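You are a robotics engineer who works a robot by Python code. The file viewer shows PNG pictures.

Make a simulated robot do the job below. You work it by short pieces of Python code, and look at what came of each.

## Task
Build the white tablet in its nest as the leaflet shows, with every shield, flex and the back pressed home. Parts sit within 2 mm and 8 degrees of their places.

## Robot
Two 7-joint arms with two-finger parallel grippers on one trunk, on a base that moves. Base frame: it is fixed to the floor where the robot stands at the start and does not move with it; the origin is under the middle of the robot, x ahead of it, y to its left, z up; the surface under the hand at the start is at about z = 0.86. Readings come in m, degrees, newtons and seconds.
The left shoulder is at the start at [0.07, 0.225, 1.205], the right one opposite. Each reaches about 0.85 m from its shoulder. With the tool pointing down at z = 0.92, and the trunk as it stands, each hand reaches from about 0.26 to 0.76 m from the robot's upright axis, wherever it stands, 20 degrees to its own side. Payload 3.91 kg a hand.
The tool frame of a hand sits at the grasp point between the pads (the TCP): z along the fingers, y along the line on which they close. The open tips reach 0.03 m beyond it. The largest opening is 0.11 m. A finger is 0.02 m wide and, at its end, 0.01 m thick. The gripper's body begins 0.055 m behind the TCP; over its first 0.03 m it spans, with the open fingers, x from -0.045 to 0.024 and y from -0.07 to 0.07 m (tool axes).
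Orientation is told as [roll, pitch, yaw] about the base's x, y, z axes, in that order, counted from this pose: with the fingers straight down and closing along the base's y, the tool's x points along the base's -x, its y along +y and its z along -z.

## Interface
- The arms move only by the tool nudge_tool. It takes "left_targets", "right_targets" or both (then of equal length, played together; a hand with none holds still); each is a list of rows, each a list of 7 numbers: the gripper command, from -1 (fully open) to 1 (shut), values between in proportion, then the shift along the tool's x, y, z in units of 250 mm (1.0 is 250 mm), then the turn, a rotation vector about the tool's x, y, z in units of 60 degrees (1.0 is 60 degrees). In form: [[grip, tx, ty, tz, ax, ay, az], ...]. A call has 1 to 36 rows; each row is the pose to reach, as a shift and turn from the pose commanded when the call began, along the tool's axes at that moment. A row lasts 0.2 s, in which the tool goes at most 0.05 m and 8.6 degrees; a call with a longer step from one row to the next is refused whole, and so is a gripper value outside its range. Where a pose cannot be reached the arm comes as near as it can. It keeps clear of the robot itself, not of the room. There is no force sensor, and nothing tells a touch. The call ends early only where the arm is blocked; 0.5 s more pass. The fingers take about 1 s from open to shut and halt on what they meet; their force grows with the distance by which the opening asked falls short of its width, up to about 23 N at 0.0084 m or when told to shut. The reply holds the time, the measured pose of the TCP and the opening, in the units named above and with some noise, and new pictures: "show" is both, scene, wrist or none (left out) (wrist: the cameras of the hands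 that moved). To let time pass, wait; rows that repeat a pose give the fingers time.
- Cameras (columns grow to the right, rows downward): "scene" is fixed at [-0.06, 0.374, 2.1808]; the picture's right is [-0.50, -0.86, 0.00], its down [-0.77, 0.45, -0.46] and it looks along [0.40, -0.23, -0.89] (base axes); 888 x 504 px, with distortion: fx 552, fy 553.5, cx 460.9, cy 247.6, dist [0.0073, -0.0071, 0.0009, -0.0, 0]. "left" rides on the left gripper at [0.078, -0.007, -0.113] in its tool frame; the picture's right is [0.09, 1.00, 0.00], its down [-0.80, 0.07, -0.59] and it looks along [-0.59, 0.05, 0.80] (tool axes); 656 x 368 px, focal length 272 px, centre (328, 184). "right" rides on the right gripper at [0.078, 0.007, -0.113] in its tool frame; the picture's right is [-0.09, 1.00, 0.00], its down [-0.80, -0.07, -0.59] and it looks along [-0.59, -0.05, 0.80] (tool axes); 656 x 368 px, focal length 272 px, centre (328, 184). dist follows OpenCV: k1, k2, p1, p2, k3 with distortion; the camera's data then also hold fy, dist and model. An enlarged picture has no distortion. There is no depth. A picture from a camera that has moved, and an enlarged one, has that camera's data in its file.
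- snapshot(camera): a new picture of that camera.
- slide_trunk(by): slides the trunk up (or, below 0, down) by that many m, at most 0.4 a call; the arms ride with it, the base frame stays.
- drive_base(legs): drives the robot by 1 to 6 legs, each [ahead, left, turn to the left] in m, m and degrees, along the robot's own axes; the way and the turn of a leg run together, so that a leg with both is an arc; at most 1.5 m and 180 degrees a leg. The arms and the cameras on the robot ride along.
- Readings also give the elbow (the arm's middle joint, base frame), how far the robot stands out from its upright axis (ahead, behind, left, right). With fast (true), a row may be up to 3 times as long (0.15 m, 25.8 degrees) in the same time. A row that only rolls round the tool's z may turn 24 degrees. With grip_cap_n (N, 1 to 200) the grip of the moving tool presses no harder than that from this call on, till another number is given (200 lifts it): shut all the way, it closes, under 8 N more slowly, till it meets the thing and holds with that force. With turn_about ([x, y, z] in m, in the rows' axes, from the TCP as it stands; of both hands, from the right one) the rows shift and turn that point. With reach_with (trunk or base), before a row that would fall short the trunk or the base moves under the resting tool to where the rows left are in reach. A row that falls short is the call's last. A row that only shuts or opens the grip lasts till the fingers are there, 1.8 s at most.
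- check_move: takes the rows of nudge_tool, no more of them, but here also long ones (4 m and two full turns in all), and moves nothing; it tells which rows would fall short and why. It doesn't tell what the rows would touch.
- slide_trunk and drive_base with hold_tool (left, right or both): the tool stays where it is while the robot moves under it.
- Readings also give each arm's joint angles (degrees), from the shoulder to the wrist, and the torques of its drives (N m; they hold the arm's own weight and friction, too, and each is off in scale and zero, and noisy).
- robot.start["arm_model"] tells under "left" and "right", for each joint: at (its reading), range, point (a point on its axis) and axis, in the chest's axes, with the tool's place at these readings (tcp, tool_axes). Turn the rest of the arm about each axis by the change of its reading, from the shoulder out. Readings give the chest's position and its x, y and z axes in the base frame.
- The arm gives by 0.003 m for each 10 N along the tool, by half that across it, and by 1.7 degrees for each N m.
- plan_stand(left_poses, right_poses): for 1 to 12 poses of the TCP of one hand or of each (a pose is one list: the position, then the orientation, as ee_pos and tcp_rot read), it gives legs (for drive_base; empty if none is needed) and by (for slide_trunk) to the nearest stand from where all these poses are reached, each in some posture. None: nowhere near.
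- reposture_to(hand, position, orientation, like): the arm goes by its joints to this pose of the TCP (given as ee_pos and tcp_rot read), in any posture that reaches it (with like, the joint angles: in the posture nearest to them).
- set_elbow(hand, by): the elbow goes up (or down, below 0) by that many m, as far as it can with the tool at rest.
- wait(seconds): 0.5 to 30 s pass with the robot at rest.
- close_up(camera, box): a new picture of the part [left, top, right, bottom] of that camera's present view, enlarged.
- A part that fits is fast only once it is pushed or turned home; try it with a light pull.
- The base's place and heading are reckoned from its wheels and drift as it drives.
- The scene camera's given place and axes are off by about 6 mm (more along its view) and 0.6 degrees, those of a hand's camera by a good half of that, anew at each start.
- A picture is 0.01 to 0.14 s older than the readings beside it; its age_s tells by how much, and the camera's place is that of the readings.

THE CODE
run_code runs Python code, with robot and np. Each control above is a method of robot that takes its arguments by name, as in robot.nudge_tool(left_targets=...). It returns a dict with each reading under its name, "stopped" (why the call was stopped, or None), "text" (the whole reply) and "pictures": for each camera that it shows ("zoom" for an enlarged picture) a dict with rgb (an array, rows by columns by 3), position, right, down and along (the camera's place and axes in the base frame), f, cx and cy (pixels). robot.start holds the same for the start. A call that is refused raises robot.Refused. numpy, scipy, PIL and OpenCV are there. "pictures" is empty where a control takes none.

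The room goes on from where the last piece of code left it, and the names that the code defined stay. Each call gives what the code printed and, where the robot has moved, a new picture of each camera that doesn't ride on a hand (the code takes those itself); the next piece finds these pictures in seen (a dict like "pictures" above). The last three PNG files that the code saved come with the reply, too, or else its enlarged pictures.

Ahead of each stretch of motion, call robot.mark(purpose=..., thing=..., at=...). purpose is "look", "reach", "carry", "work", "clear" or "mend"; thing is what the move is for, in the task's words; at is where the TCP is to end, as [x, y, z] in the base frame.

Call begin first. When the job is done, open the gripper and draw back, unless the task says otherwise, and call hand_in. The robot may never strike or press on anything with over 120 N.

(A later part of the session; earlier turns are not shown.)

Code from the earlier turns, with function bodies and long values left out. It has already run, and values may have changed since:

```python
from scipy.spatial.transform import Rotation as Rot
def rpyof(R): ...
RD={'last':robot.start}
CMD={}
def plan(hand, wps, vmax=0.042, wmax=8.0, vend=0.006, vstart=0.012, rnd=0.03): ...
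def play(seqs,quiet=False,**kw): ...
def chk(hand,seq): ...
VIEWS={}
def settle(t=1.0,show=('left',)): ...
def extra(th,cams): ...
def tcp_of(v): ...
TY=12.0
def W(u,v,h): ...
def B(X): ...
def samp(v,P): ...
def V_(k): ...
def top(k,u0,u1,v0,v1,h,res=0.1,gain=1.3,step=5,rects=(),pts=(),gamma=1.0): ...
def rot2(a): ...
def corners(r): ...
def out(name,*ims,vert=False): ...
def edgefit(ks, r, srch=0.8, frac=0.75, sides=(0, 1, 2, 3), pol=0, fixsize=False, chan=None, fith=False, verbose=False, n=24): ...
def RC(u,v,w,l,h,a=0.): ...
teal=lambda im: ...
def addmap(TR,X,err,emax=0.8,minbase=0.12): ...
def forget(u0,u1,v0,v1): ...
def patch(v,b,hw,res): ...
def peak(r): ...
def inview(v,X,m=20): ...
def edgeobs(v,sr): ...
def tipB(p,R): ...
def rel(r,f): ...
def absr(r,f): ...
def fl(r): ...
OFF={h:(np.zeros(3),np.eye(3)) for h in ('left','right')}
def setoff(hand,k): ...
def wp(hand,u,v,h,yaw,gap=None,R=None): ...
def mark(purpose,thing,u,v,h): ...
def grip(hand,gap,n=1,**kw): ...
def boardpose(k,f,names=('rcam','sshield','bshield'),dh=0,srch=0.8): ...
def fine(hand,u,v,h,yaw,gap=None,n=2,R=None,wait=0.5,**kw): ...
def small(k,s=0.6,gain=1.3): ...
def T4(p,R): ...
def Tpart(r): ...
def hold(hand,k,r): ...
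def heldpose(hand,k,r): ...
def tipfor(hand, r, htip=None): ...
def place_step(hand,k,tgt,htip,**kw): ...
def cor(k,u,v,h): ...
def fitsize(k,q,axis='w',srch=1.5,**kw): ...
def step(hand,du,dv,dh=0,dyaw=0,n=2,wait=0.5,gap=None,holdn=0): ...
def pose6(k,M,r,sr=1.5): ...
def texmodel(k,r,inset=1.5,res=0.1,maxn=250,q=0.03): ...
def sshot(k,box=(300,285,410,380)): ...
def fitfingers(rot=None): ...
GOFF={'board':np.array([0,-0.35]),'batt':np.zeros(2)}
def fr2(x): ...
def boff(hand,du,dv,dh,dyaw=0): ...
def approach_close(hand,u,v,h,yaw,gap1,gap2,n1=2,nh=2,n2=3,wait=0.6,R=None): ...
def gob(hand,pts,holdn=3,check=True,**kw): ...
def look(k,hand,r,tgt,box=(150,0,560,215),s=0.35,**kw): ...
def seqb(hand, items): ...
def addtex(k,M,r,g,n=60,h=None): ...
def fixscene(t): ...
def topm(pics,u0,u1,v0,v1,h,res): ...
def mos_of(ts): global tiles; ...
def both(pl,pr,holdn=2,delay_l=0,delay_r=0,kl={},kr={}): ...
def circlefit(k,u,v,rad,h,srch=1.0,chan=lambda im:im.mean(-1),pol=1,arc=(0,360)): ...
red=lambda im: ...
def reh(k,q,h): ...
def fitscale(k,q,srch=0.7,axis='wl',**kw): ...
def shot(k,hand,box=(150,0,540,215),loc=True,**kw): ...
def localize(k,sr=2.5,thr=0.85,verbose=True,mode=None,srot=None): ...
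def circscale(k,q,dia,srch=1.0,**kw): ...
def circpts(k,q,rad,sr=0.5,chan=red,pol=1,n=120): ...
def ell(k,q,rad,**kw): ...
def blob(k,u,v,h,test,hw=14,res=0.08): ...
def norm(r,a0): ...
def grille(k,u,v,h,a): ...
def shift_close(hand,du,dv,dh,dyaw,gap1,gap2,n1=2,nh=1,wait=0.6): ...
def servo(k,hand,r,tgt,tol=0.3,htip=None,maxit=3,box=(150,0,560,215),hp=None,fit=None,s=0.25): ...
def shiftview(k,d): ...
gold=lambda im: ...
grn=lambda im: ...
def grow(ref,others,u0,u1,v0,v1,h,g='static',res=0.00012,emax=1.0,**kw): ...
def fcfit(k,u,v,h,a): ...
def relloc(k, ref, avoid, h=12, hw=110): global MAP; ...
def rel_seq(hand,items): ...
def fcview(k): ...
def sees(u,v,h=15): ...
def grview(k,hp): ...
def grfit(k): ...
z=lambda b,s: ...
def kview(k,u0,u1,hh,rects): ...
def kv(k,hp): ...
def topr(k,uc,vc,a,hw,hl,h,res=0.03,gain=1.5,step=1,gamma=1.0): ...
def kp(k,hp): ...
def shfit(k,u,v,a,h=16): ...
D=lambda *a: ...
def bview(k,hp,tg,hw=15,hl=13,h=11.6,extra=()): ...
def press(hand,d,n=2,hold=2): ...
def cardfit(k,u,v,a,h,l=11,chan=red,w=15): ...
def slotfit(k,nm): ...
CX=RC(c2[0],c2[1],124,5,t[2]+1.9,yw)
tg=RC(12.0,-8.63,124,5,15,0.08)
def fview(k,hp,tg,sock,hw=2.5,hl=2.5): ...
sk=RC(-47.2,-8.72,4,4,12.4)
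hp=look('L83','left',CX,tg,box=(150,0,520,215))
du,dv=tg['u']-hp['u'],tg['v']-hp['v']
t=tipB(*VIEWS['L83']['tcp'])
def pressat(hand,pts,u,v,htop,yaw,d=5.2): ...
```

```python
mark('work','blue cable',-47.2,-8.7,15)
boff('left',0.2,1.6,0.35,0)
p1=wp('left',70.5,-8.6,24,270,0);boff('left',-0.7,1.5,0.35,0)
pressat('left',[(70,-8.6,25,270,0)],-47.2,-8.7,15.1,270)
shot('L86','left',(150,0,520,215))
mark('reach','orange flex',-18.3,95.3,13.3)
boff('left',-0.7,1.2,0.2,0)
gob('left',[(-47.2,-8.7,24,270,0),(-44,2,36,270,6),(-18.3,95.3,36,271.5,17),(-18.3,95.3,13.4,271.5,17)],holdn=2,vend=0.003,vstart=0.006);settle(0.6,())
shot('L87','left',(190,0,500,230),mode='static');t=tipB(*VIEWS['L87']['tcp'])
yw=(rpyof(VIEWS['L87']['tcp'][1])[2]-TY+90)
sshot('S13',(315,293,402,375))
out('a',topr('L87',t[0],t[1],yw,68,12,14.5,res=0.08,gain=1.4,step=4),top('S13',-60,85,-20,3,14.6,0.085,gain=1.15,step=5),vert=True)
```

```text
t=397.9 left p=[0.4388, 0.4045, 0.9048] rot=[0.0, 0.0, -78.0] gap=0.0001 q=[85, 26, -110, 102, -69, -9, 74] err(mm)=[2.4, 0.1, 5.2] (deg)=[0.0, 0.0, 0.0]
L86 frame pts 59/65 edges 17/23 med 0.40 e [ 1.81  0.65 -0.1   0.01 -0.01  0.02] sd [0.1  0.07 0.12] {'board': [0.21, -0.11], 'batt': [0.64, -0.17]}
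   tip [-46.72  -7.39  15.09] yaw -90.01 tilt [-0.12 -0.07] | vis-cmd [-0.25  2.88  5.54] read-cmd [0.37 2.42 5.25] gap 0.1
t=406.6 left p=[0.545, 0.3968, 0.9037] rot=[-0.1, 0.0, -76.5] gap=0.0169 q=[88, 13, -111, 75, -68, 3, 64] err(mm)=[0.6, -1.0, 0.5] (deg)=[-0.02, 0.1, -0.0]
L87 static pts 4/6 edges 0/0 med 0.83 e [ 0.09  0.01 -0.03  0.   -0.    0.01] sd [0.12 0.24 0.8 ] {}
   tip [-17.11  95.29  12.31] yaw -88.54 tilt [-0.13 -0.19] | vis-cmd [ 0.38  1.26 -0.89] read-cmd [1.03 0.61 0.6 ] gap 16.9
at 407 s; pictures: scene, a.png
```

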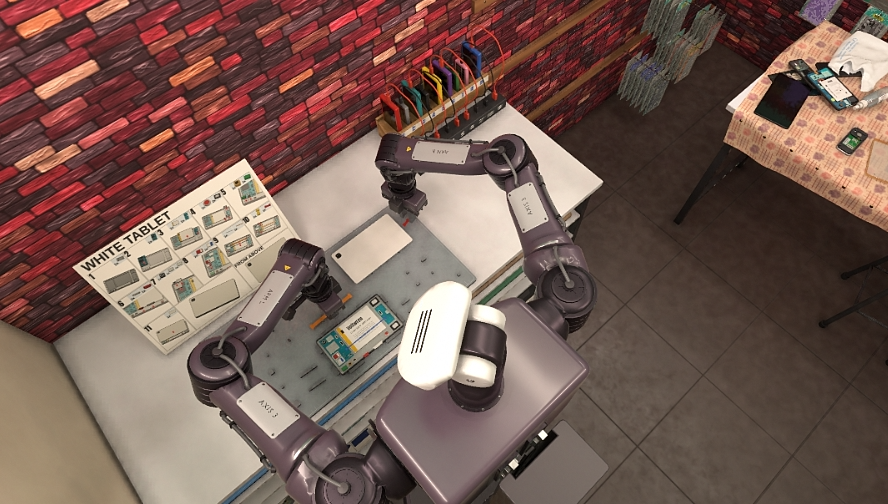

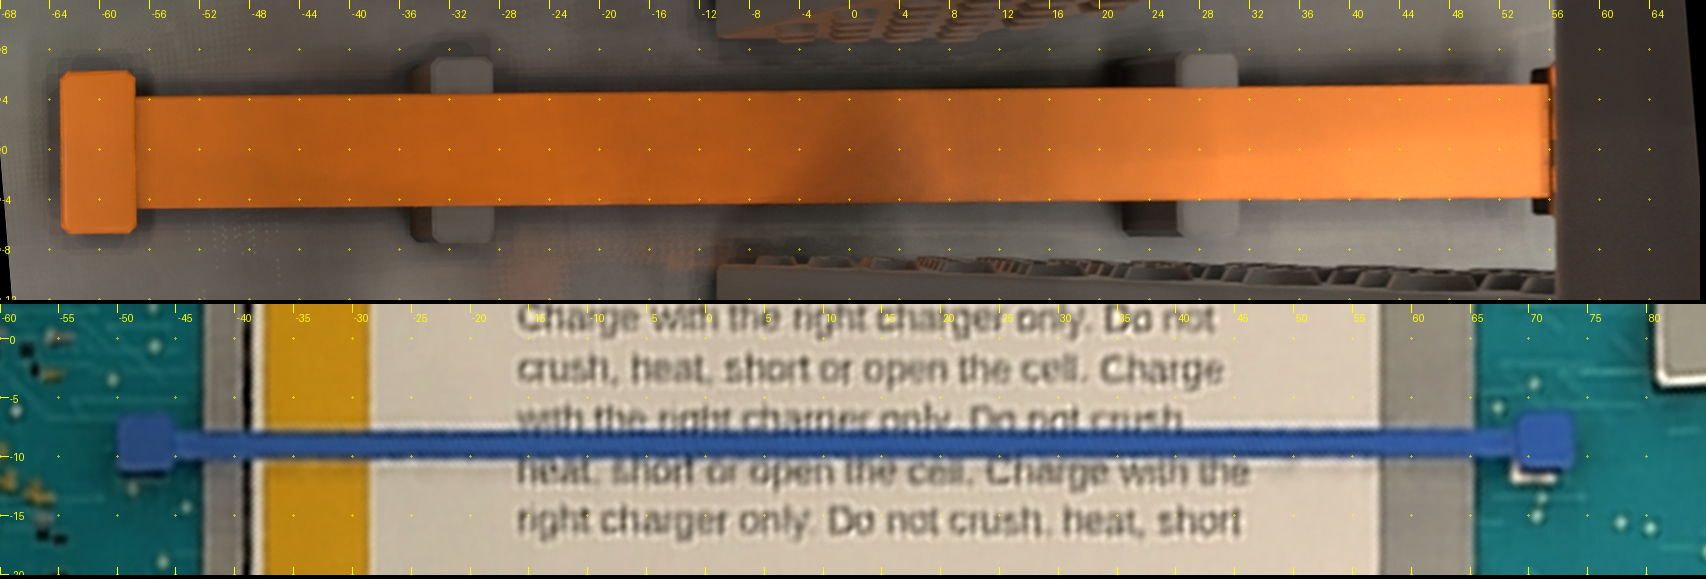

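```python
forget(-52,76,-13,-4);GOFF['board']=np.array([0.22,-0.15])
shift_close('left',-0.8,0.25,0.6,0.5,13,7.8,n1=1,nh=0,wait=0.6)
shot('L88','left',(190,0,500,230),mode='static');relloc('L88','L87',None,h=12);t=tipB(*VIEWS['L88']['tcp'])
yw=(rpyof(VIEWS['L88']['tcp'][1])[2]-TY+90)
out('a',topr('L88',t[0],t[1],yw,68,12,15.3,res=0.08,gain=1.4,step=4))
q=edgefit('L88',RC(t[0]-59.5,t[1]-59.5*np.sin(np.radians(yw)),6,13,15.5,yw),srch=1.5,frac=0.6,sides=(0,2,3),chan=gold,pol=1,fixsize=True);print(q)
q2=edgefit('L88',RC(t[0]-35,t[1]-35*np.sin(np.radians(yw)),42,9,15.1,yw),srch=1.0,frac=0.95,sides=(0,2),chan=gold,pol=1);print(q2,yw)
```

```text
t=408.8 left p=[0.5463, 0.3991, 0.9041] rot=[-0.1, -0.1, -76.0] gap=0.0089 q=[88, 14, -111, 75, -68, 3, 64] err(mm)=[1.8, 0.5, 0.3] (deg)=[-0.12, 0.07, -0.0]
L88 static pts 3/5 edges 0/0 med 1.05 e [ 0.02  0.5  -0.17  0.    0.   -0.  ] sd [0.12 0.22 0.76] {}
   tip [-18.35  95.52  12.29] yaw -88.10 tilt [-0.2  -0.06] | vis-cmd [ 0.01  1.28 -1.51] read-cmd [-0.09  1.9   0.3 ] gap 8.9
L88 static pts 108/120 edges 0/0 med 0.09 e [ 0.25  0.61  0.05 -0.05  0.01  0.05] sd [0.04 0.03 0.09] {}
   tip [-18.39  95.76  12.51] yaw -88.05 tilt [-0.22 -0.11] | vis-cmd [-0.04  1.53 -1.29] read-cmd [-0.09  1.9   0.3 ] gap 8.9
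{'u': -77.2, 'v': 93.78, 'w': 6.0, 'l': 13.0, 'a': 2.37, 'h': 15.5, 'q': '0.03/[24, 0, 24, 24]'}
{'u': -53.38, 'v': 94.54, 'w': 42.0, 'l': 8.96, 'a': 1.98, 'h': 15.1, 'q': '0.01/[24, 0, 24, 0]'} 1.948611925309578
at 409 s; pictures: scene, a.png
```

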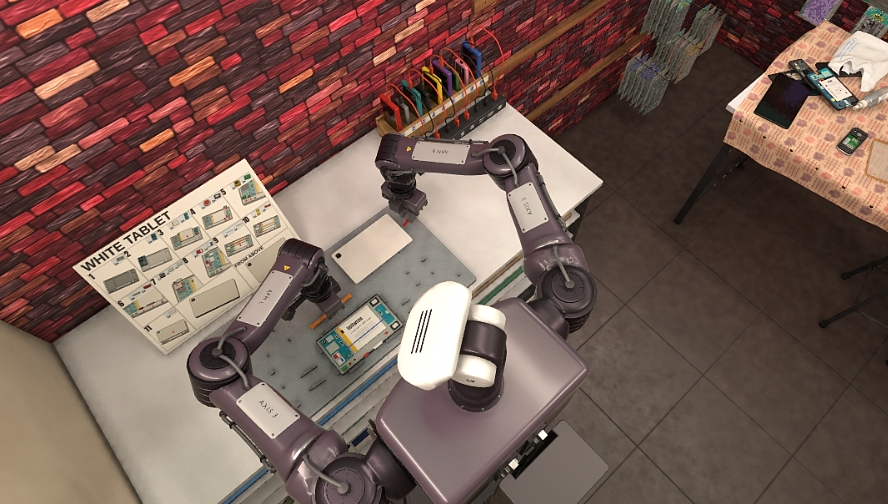

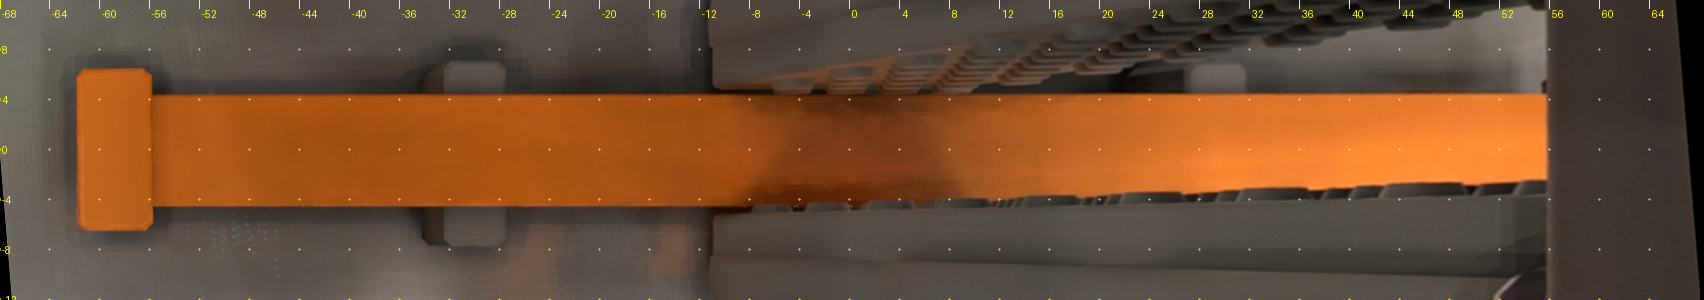

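```python
OR=RC(-17.74,95.82,125,13,15.4,1.98);hold('left','L88',OR)
tg=RC(12.15,11.47,125,13,15,-0.05);u,v,h,R=tipfor('left',tg,17);yaw=(rpyof(R)[2]-TY)%360;print(u,v,yaw)
mark('carry','orange flex',u,v,14.3)
cl=CMD['left'];boff('left',-0.7,1.7,0.2,0)
sl=plan('left',[(cl['p']+[0,0,0.012],cl['R'],None)]+[wp('left',*p) for p in [(-15,88,33,271.8),(u-1,v+3,33,yaw),(u,v,26,yaw),(u,v,17.2,yaw)]],vend=0.003,vstart=0.005,vmax=0.03)
print(len(sl),chk('left',sl));play({'left':sl+[sl[-1]]*2});settle(0.6,())
sk=RC(-47.22,11.53,5,12,12.4)
hp=look('L89','left',OR,tg,box=(150,0,520,215));fview('L89',hp,tg,sk,3,6.5)
```

```text
in tool [-6.500e-01  2.000e-02  2.711e+01]
11.502563398245798 11.43511038375347 269.9186119253096
8 every row is in reach
t=410.9 left p=[0.4698, 0.3518, 0.9083] rot=[0.0, 0.0, -78.2] gap=0.0089 q=[87, 15, -109, 93, -70, -4, 77] err(mm)=[1.7, 0.7, 1.3] (deg)=[0.0, 0.0, -0.12]
L89 frame pts 41/46 edges 13/15 med 0.29 e [-0.87  0.99  0.25 -0.   -0.01 -0.03] sd [0.08 0.06 0.09] {'board': [0.21, -0.22], 'batt': [0.56, 0.15]}
   tip [11.57 12.06 18.12] yaw -90.21 tilt [-0.04  0.09] | vis-cmd [-0.59  2.35  1.12] read-cmd [-0.16  1.71  1.6 ] gap 8.9
   part (12.23, 12.09) h 21.01  ERR du 0.08 dv 0.62 da -0.13 tilt [0.19, -0.18]
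left head -47.27 12.28 right head 71.73 11.9
at 412 s; pictures: scene, a.png
```

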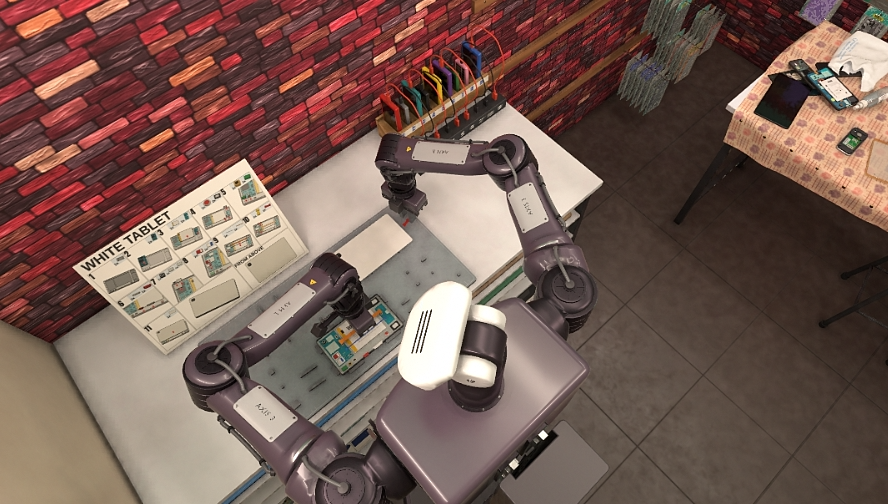

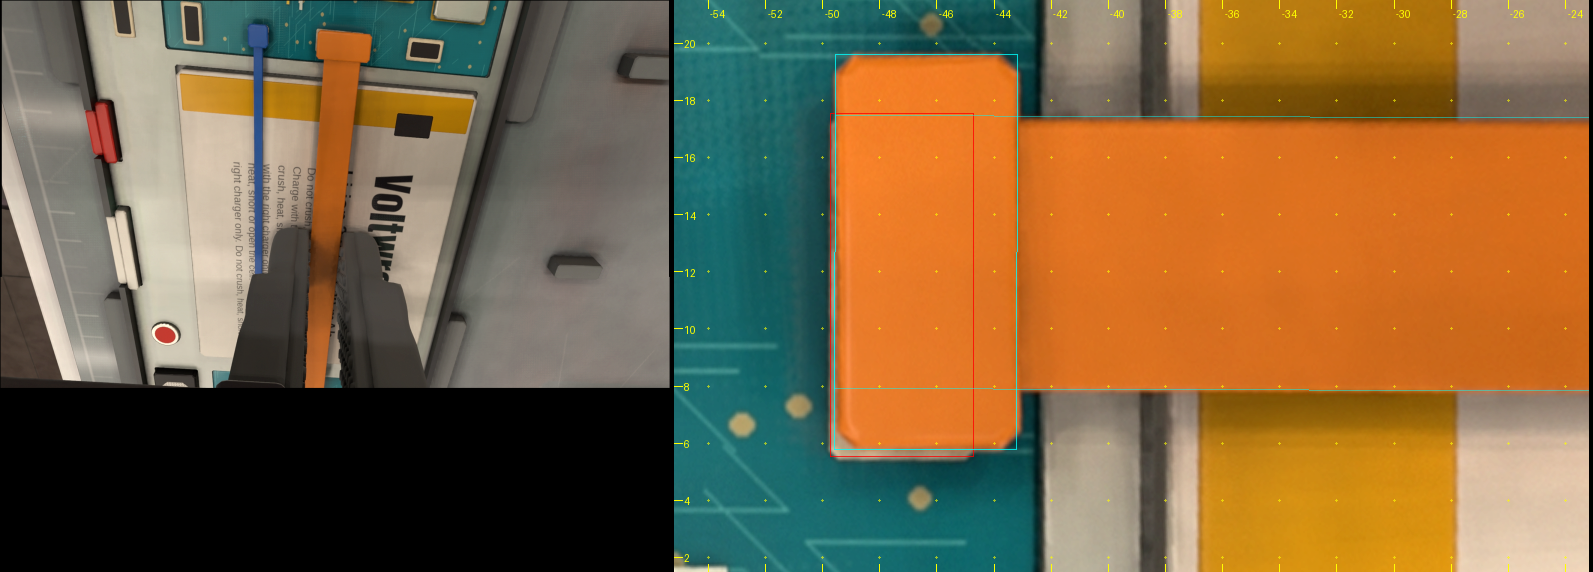

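```python
step('left',-0.05,-0.6,-3.6,0.1,n=1,wait=0)
hp=look('L90','left',OR,tg,box=(150,0,520,215))
du,dv=tg['u']-hp['u'],tg['v']-hp['v'];t=tipB(*VIEWS['L90']['tcp'])
if max(abs(du),abs(dv))<1.3:
    dh=min(0,14.35-t[2]);play({'left':rel_seq('left',[(du*0.8,dv*0.8,dh,None),(du*0.8,dv*0.8,dh,14)])});settle(0.6,())
    shot('L91','left',(150,0,520,215));fview('L91',dict(tg,h=14.8),tg,sk,3,6.5)
    sshot('S14',(315,293,402,375));out('b',top('S14',-60,85,-15,23,14.6,0.085,gain=1.15,step=5))
else: fview('L90',hp,tg,sk,3,6.5)
```

```text
t=412.2 left p=[0.4693, 0.3525, 0.9048] rot=[0.0, 0.0, -78.2] gap=0.0089 q=[87, 15, -109, 93, -70, -4, 77] err(mm)=[1.8, 1.5, 1.4] (deg)=[0.0, 0.0, -0.22]
extra time 0.5
L90 frame pts 44/49 edges 12/14 med 0.30 e [ 0.9  -0.21  0.16  0.01 -0.01  0.07] sd [0.08 0.06 0.12] {'board': [0.18, -0.23], 'batt': [0.51, 0.14]}
   tip [10.96 11.73 15.29] yaw -90.17 tilt [-0.12 -0.03] | vis-cmd [-1.21  2.65  1.89] read-cmd [-1.07  2.11  1.4 ] gap 8.9
   part (11.61, 11.75) h 18.18  ERR du -0.54 dv 0.28 da -0.09 tilt [0.08, -0.1]
t=413.0 left p=[0.4672, 0.3498, 0.9055] rot=[-0.1, 0.0, -77.7] gap=0.0136 q=[87, 15, -109, 93, -70, -4, 78] err(mm)=[-0.1, -0.7, 3.0] (deg)=[-0.02, 0.1, 0.28]
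L91 frame pts 16/23 edges 13/13 med 0.63 e [ 0.32  0.88  0.03 -0.    0.    0.03] sd [0.08 0.06 0.14] {'board': [0.11, -0.33]}
   tip [11.7   9.72 14.68] yaw -89.67 tilt [-0.16 -0.05] | vis-cmd [-0.91  0.89  2.22] read-cmd [ 0.62 -0.17  3.04] gap 14.0
left head -47.35 11.52 right head 71.65 11.42
at 415 s; pictures: scene, a.png, b.png
```

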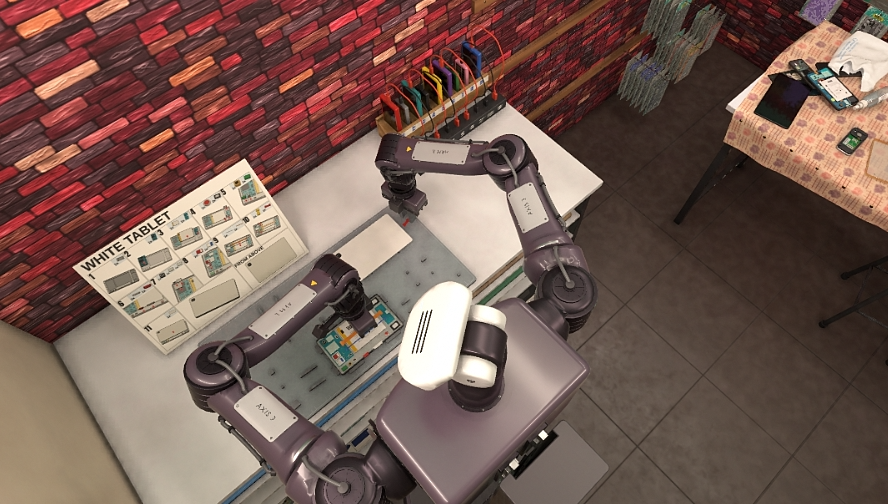

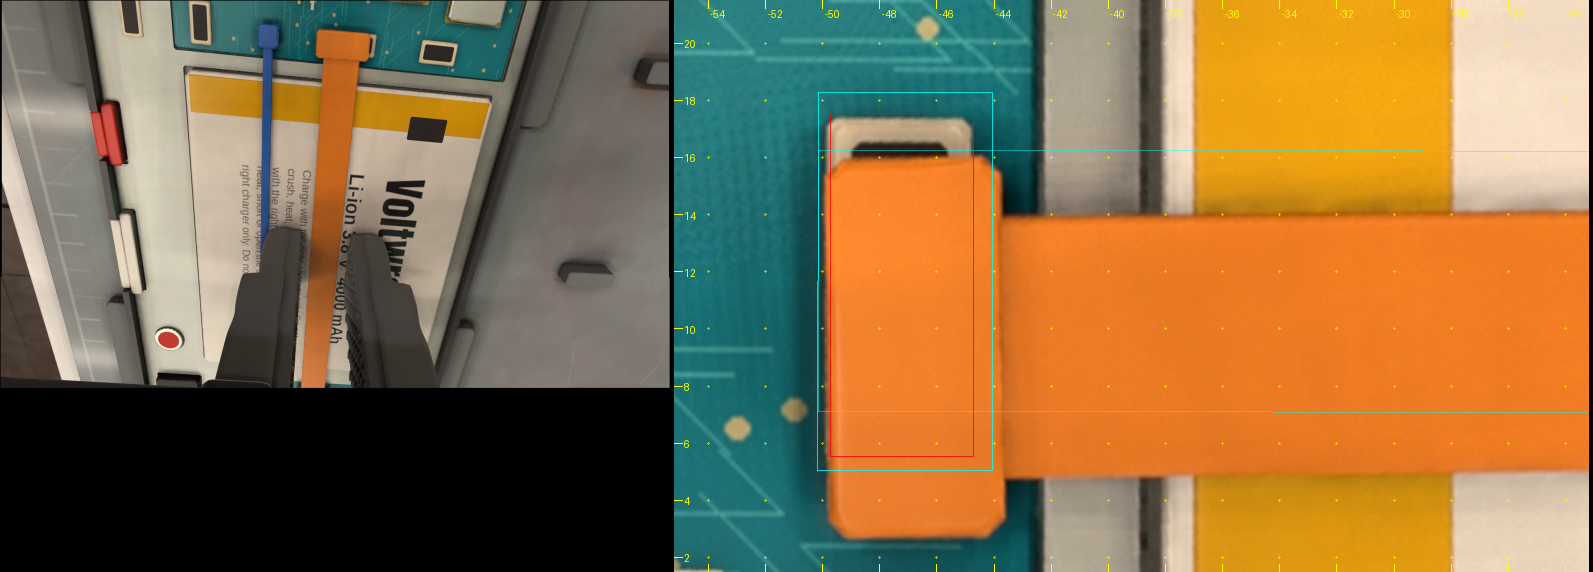

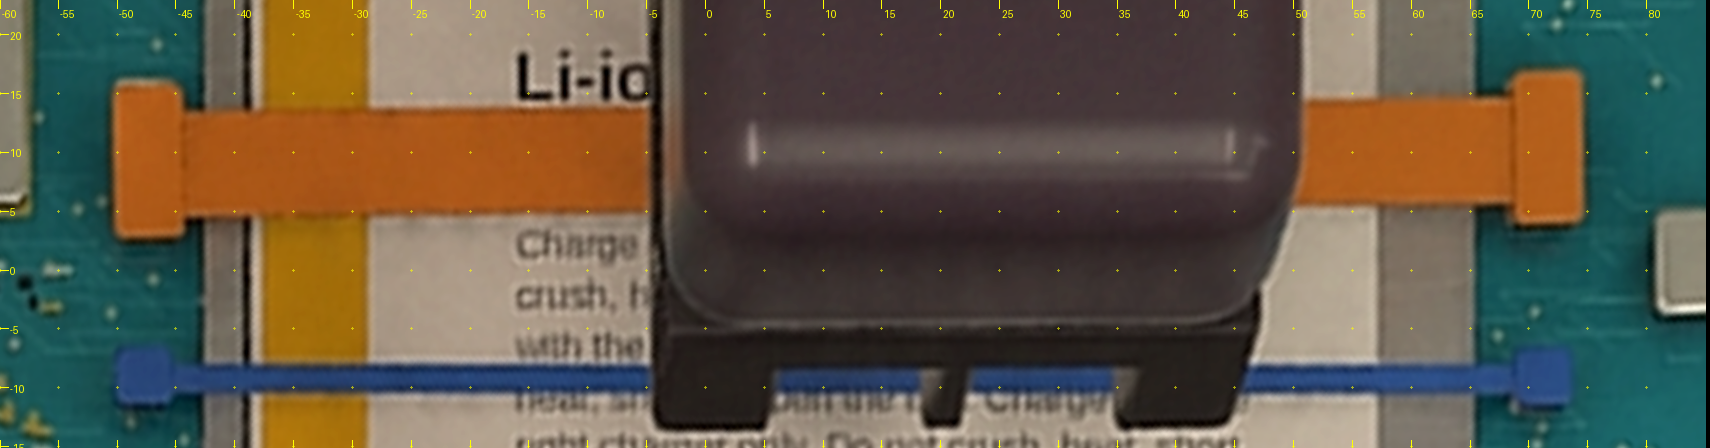

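```python
mark('mend','orange flex',11.7,14,14.3)
c=CMD['left'];Rn=Rot.from_euler('z',-0.3,degrees=True).as_matrix()@c['R']
play({'left':[(c['p']+D(0,2.0,-0.35),Rn,c['g']),(c['p']+D(0,3.5,-0.35),Rn,c['g'])]})
shot('L92','left',(150,0,520,215));fview('L92',dict(tg,h=16),tg,sk,3,6.5)
def orfit(k,v0):
    q2=edgefit(k,RC(-20,v0,40,9,15.4,0),srch=2.0,frac=0.95,sides=(0,2),chan=lambda im:im[...,0]-im[...,2],pol=1);print(q2,'left head v %.2f right head v %.2f'%(q2['v']-27.3*np.tan(np.radians(q2['a'])),q2['v']+91.6*np.tan(np.radians(q2['a']))));return q2
orfit('L91',9.6);orfit('L92',10.8)
```

```text
t=415.4 left p=[0.4694, 0.3526, 0.904] rot=[-0.2, 0.1, -78.3] gap=0.0131 q=[87, 15, -109, 92, -70, -4, 77] err(mm)=[-1.4, 1.3, 1.9] (deg)=[0.06, 0.22, -0.02]
L92 frame pts 20/27 edges 13/13 med 0.49 e [ 0.11  0.78 -0.16  0.01  0.    0.1 ] sd [0.08 0.06 0.11] {'board': [0.1, -0.34]}
   tip [11.54 12.66 14.42] yaw -90.22 tilt [-0.25  0.15] | vis-cmd [-0.97  0.38  2.31] read-cmd [-1.58 -1.05  1.89] gap 13.1
left head -47.35 11.52 right head 71.65 11.42
{'u': -20.0, 'v': 9.49, 'w': 40.0, 'l': 8.86, 'a': 0.68, 'h': 15.4, 'q': '0.01/[24, 0, 24, 0]'} left head v 9.17 right head v 10.58
{'u': -20.0, 'v': 10.59, 'w': 40.0, 'l': 8.88, 'a': 0.13, 'h': 15.4, 'q': '0.02/[24, 0, 24, 0]'} left head v 10.53 right head v 10.80
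at 416 s; pictures: scene, a.png
```

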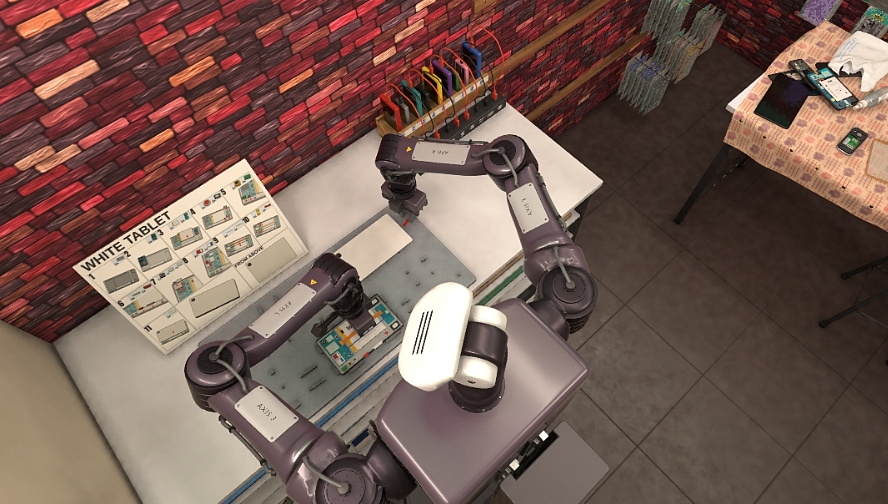

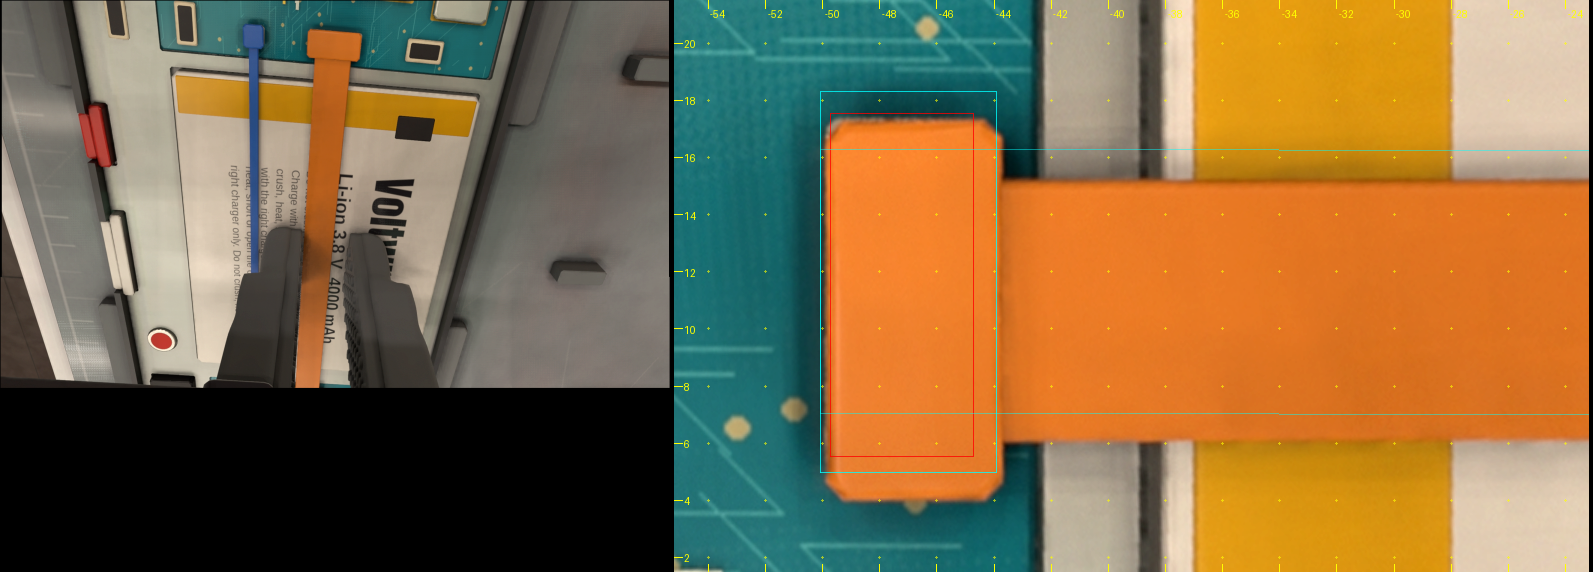

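```python
import inspect
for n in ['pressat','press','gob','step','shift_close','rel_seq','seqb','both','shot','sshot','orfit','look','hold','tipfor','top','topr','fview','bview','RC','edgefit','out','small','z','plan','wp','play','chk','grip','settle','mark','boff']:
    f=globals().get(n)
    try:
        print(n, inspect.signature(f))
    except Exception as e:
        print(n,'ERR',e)
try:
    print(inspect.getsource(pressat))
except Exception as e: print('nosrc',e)
r=RD['last']
print({k:r[k] for k in r if k not in('pictures','text')}.keys())
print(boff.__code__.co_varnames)
im=sshot('S15',(315,293,402,375))
print(type(im))
```

```text
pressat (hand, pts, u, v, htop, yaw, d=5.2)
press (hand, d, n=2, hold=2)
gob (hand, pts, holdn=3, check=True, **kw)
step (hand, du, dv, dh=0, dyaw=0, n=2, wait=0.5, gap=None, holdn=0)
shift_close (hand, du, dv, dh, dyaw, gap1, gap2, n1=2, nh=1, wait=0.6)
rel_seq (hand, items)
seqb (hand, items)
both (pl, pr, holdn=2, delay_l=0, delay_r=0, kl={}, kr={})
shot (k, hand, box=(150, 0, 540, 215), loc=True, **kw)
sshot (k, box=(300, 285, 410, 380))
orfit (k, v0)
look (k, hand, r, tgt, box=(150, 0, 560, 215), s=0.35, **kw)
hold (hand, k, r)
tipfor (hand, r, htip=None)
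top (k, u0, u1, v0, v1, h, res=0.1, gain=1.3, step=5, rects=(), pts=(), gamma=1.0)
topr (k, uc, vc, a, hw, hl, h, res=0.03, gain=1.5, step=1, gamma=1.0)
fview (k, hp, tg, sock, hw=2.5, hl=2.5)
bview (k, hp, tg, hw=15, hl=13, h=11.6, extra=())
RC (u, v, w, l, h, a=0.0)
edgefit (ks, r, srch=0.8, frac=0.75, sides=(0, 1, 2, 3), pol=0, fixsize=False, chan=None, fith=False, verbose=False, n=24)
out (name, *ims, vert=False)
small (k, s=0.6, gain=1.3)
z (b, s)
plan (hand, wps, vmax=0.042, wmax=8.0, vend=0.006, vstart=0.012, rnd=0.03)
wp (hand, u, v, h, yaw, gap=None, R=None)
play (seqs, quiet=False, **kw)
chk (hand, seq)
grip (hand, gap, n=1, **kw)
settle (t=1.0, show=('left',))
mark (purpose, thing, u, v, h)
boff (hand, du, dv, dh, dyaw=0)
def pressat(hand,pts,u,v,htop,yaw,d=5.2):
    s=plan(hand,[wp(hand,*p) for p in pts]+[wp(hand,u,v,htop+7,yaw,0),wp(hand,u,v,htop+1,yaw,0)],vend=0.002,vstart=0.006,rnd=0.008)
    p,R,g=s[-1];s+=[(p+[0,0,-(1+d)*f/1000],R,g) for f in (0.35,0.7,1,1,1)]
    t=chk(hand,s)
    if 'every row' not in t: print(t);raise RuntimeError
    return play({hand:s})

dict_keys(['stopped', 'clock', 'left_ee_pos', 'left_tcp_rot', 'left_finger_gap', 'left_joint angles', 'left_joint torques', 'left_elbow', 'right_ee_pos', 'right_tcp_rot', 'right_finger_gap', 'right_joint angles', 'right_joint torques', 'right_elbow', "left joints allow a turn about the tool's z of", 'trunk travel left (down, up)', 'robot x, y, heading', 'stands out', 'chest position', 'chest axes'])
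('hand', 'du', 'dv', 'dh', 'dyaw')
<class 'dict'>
at 416 s; pictures: 3207_zoom.png
```

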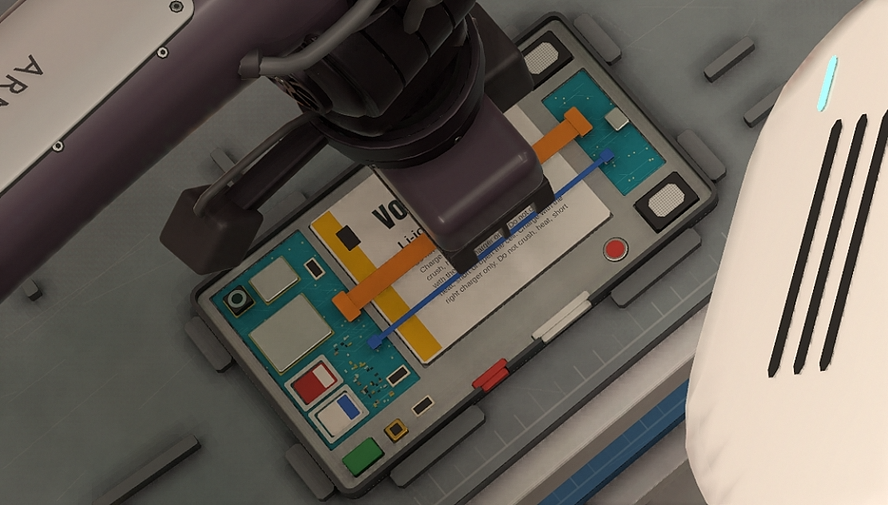

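```python
from PIL import Image
Image.open('/workdir/runs/start0/leaf.png').save('a.png')
```

```text
at 416 s; pictures: none, as the robot has not moved
```

```python
I=Image.open('/workdir/runs/start0/leaf.png');print(I.size)
out('a',np.array(I.convert('RGB')))
```

```text
(2400, 1500)
at 416 s; pictures: none, as the robot has not moved
```

View /workdir/runs/start0/leaf.png

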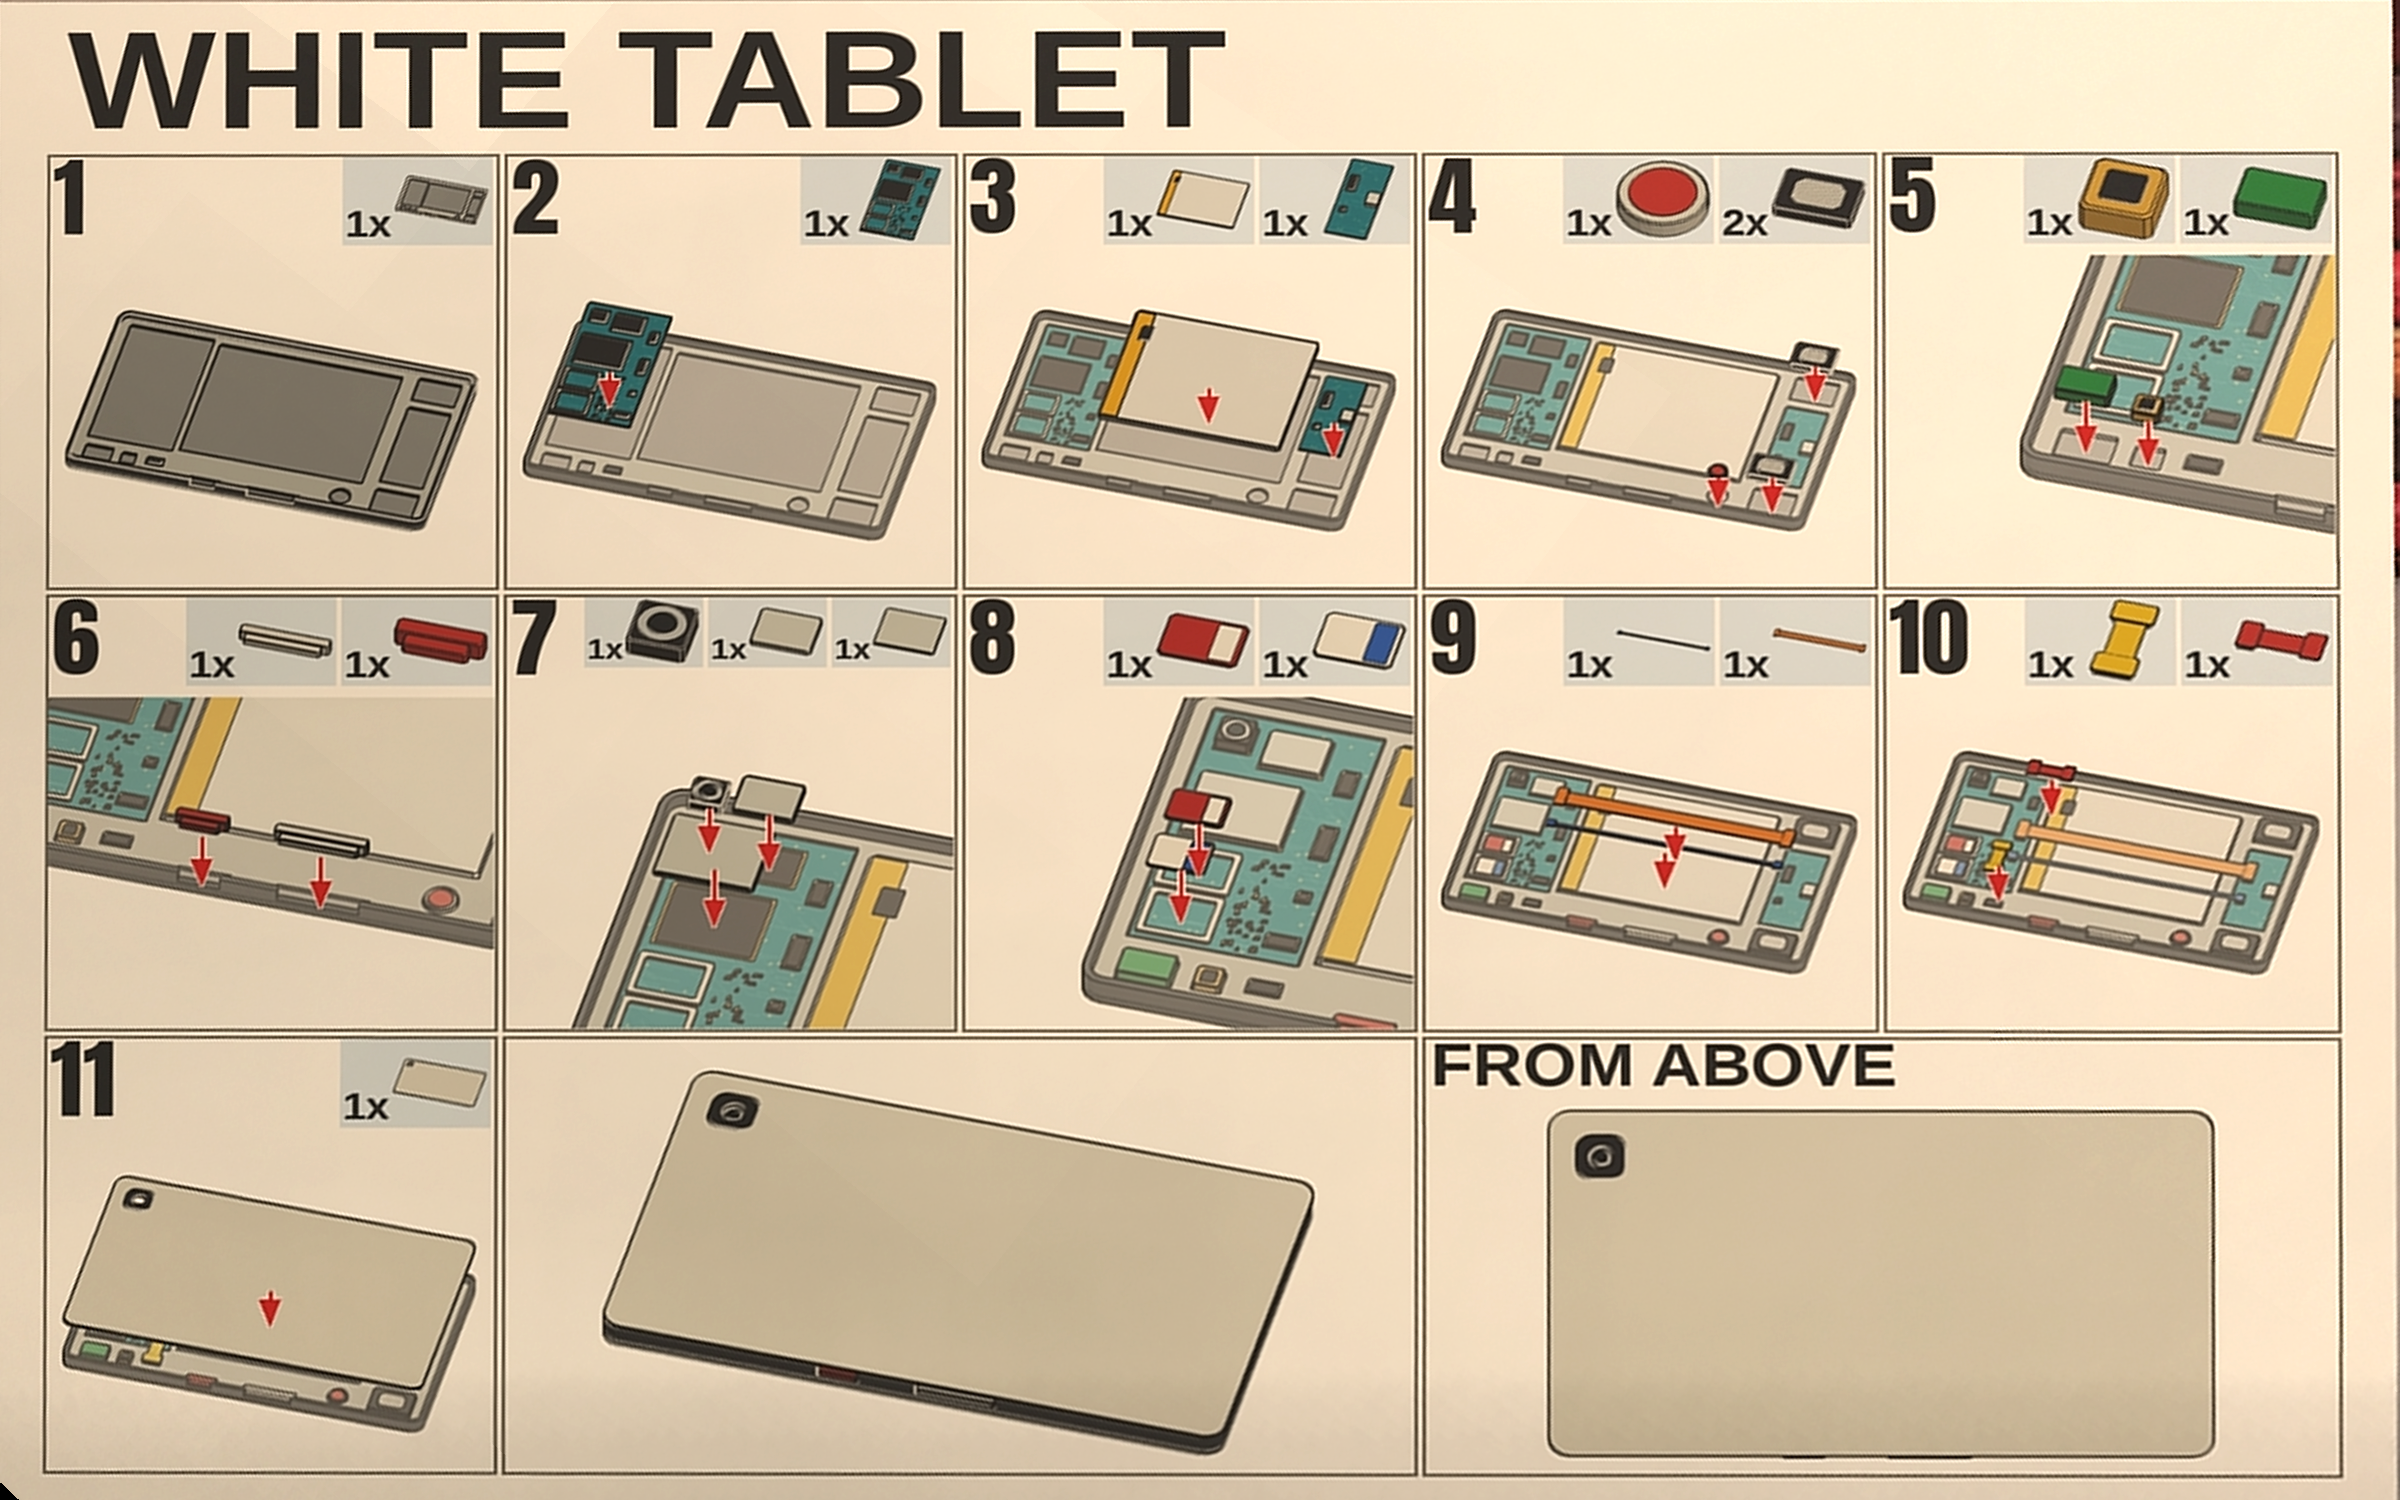

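```python
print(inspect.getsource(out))
v=shot('L93','left')
print(tipB(*VIEWS['L93']['tcp']), B(CMD['left']['p']+CMD['left']['R'][:,2]*0.03), OFF['left'][0])
orfit('L93',10.6)
print({k:globals()[k] for k in ['cRed','cYel'] if k in globals()})
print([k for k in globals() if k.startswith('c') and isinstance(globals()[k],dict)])
out('a',small('L93',0.35,1.3),top('L93',-58,-25,0,22,12.4,0.04,gain=1.6,step=2))
```

```text
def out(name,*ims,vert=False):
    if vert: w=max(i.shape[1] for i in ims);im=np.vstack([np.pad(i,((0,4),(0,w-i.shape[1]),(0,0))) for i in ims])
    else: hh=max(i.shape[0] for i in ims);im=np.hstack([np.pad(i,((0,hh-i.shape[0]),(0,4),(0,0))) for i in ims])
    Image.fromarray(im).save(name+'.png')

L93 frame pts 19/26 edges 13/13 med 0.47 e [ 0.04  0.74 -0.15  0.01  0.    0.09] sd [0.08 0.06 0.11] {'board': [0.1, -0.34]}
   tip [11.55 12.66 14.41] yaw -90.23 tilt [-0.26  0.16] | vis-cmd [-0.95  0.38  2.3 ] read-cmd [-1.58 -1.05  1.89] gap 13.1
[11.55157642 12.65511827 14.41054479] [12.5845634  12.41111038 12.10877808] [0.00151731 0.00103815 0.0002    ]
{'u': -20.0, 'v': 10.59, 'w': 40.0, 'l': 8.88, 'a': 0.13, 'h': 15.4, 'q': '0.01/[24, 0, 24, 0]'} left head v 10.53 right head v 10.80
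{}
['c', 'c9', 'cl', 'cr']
at 416 s; pictures: a.png
```

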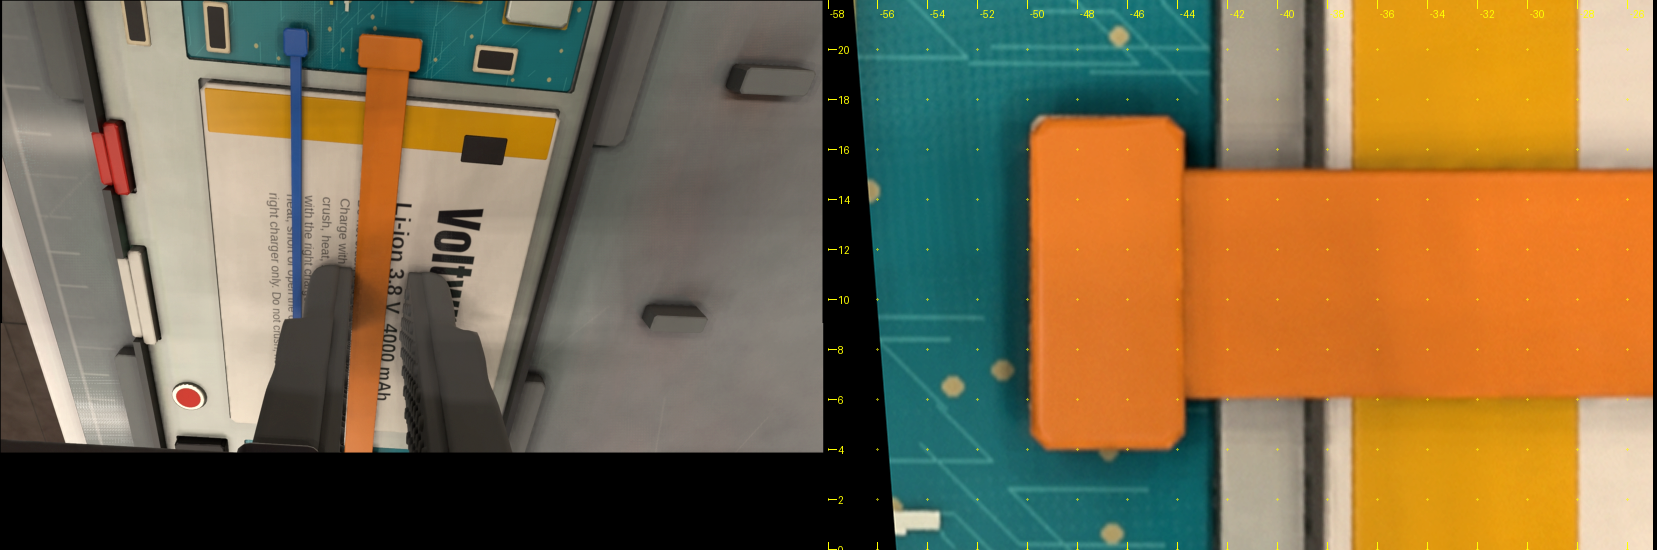

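```python
mark('work','orange flex',11.5,13.4,14.4)
step('left',0,0.75,0,n=1,wait=0.5)
v=shot('L94','left');orfit('L94',11.2)
out('a',small('L94',0.3,1.3),top('L94',-58,-25,0,22,12.4,0.04,gain=1.6,step=2))
```

```text
t=417.0 left p=[0.4707, 0.3514, 0.9051] rot=[-0.2, 0.1, -78.3] gap=0.0130 q=[87, 15, -109, 92, -70, -4, 76] err(mm)=[-0.8, -0.0, 3.0] (deg)=[0.06, 0.22, -0.02]
extra time 1.4
L94 frame pts 17/25 edges 13/14 med 0.54 e [ 0.9  -0.09 -1.13 -0.   -0.    0.07] sd [0.08 0.06 0.11] {'board': [0.12, -0.35]}
   tip [11.64 13.34 14.43] yaw -90.26 tilt [-0.24  0.15] | vis-cmd [-0.87  0.31  2.32] read-cmd [-0.1  -0.58  2.89] gap 13.1
{'u': -20.0, 'v': 11.34, 'w': 40.0, 'l': 8.87, 'a': -0.12, 'h': 15.4, 'q': '0.01/[24, 0, 24, 0]'} left head v 11.40 right head v 11.15
at 421 s; pictures: scene, a.png
```

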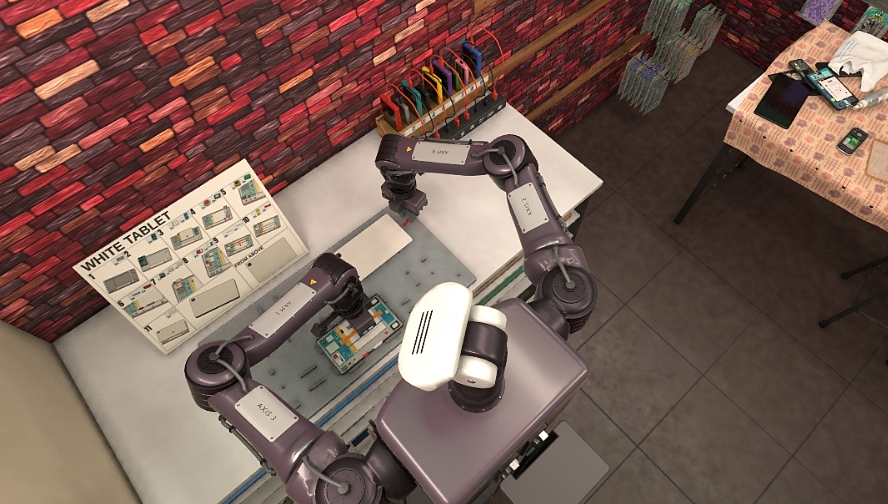

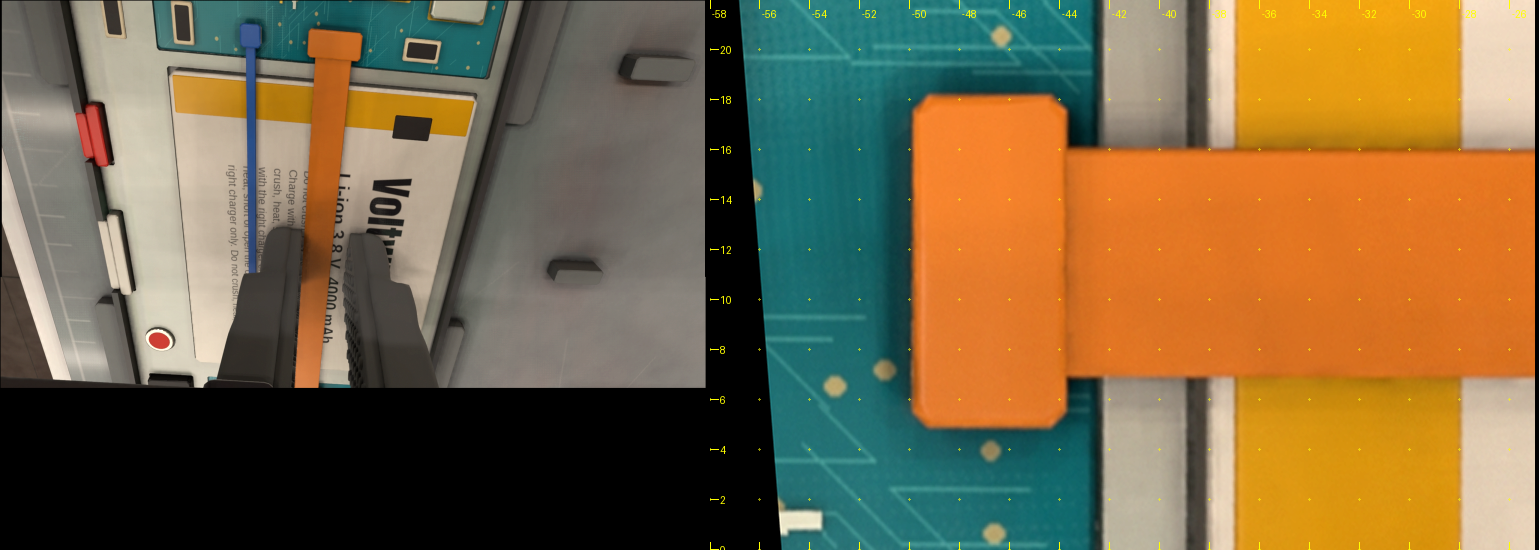

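```python
boff('left',-0.8,1.0,0.4)
mark('work','orange flex',70,11.3,16)
r=pressat('left',[(11.6,13.2,23,270,13),(45,11.5,26,270,3)],70,11.3,16.2,270)
print(r['left_joint torques'])
v=shot('L95','left');
sshot('S16',(315,293,402,375));orfit('S16',11)
try: orfit('L95',11.3)
except Exception as e: print(e)
out('a',small('L95',0.35,1.3),top('S16',-60,90,-20,40,15.4,0.15,gain=1.4,step=10))
```

```text
t=423.4 left p=[0.4813, 0.2939, 0.9066] rot=[-0.2, 0.0, -78.3] gap=0.0000 q=[85, 5, -107, 84, -72, -3, 79] err(mm)=[0.5, 0.0, 6.0] (deg)=[-0.04, 0.2, -0.3]
[19.08, -0.1, 4.21, -2.18, 0.08, -0.35, 0.02]
L95 frame pts 35/35 edges 7/7 med 0.23 e [-1.57  0.56 -0.82  0.03 -0.01 -0.08] sd [0.21 0.13 0.2 ] {'batt': [0.33, -0.44]}
   tip [70.58 10.   15.6 ] yaw -90.29 tilt [-0.23 -0.02] | vis-cmd [-0.22 -0.18  5.  ] read-cmd [0.09 0.5  6.  ] gap 0.0
{'u': -20.0, 'v': 11.35, 'w': 40.0, 'l': 8.92, 'a': -0.03, 'h': 15.4, 'q': '0.05/[16, 0, 19, 0]'} left head v 11.36 right head v 11.30
too many indices for array: array is 1-dimensional, but 2 were indexed
at 427 s; pictures: scene, a.png
```

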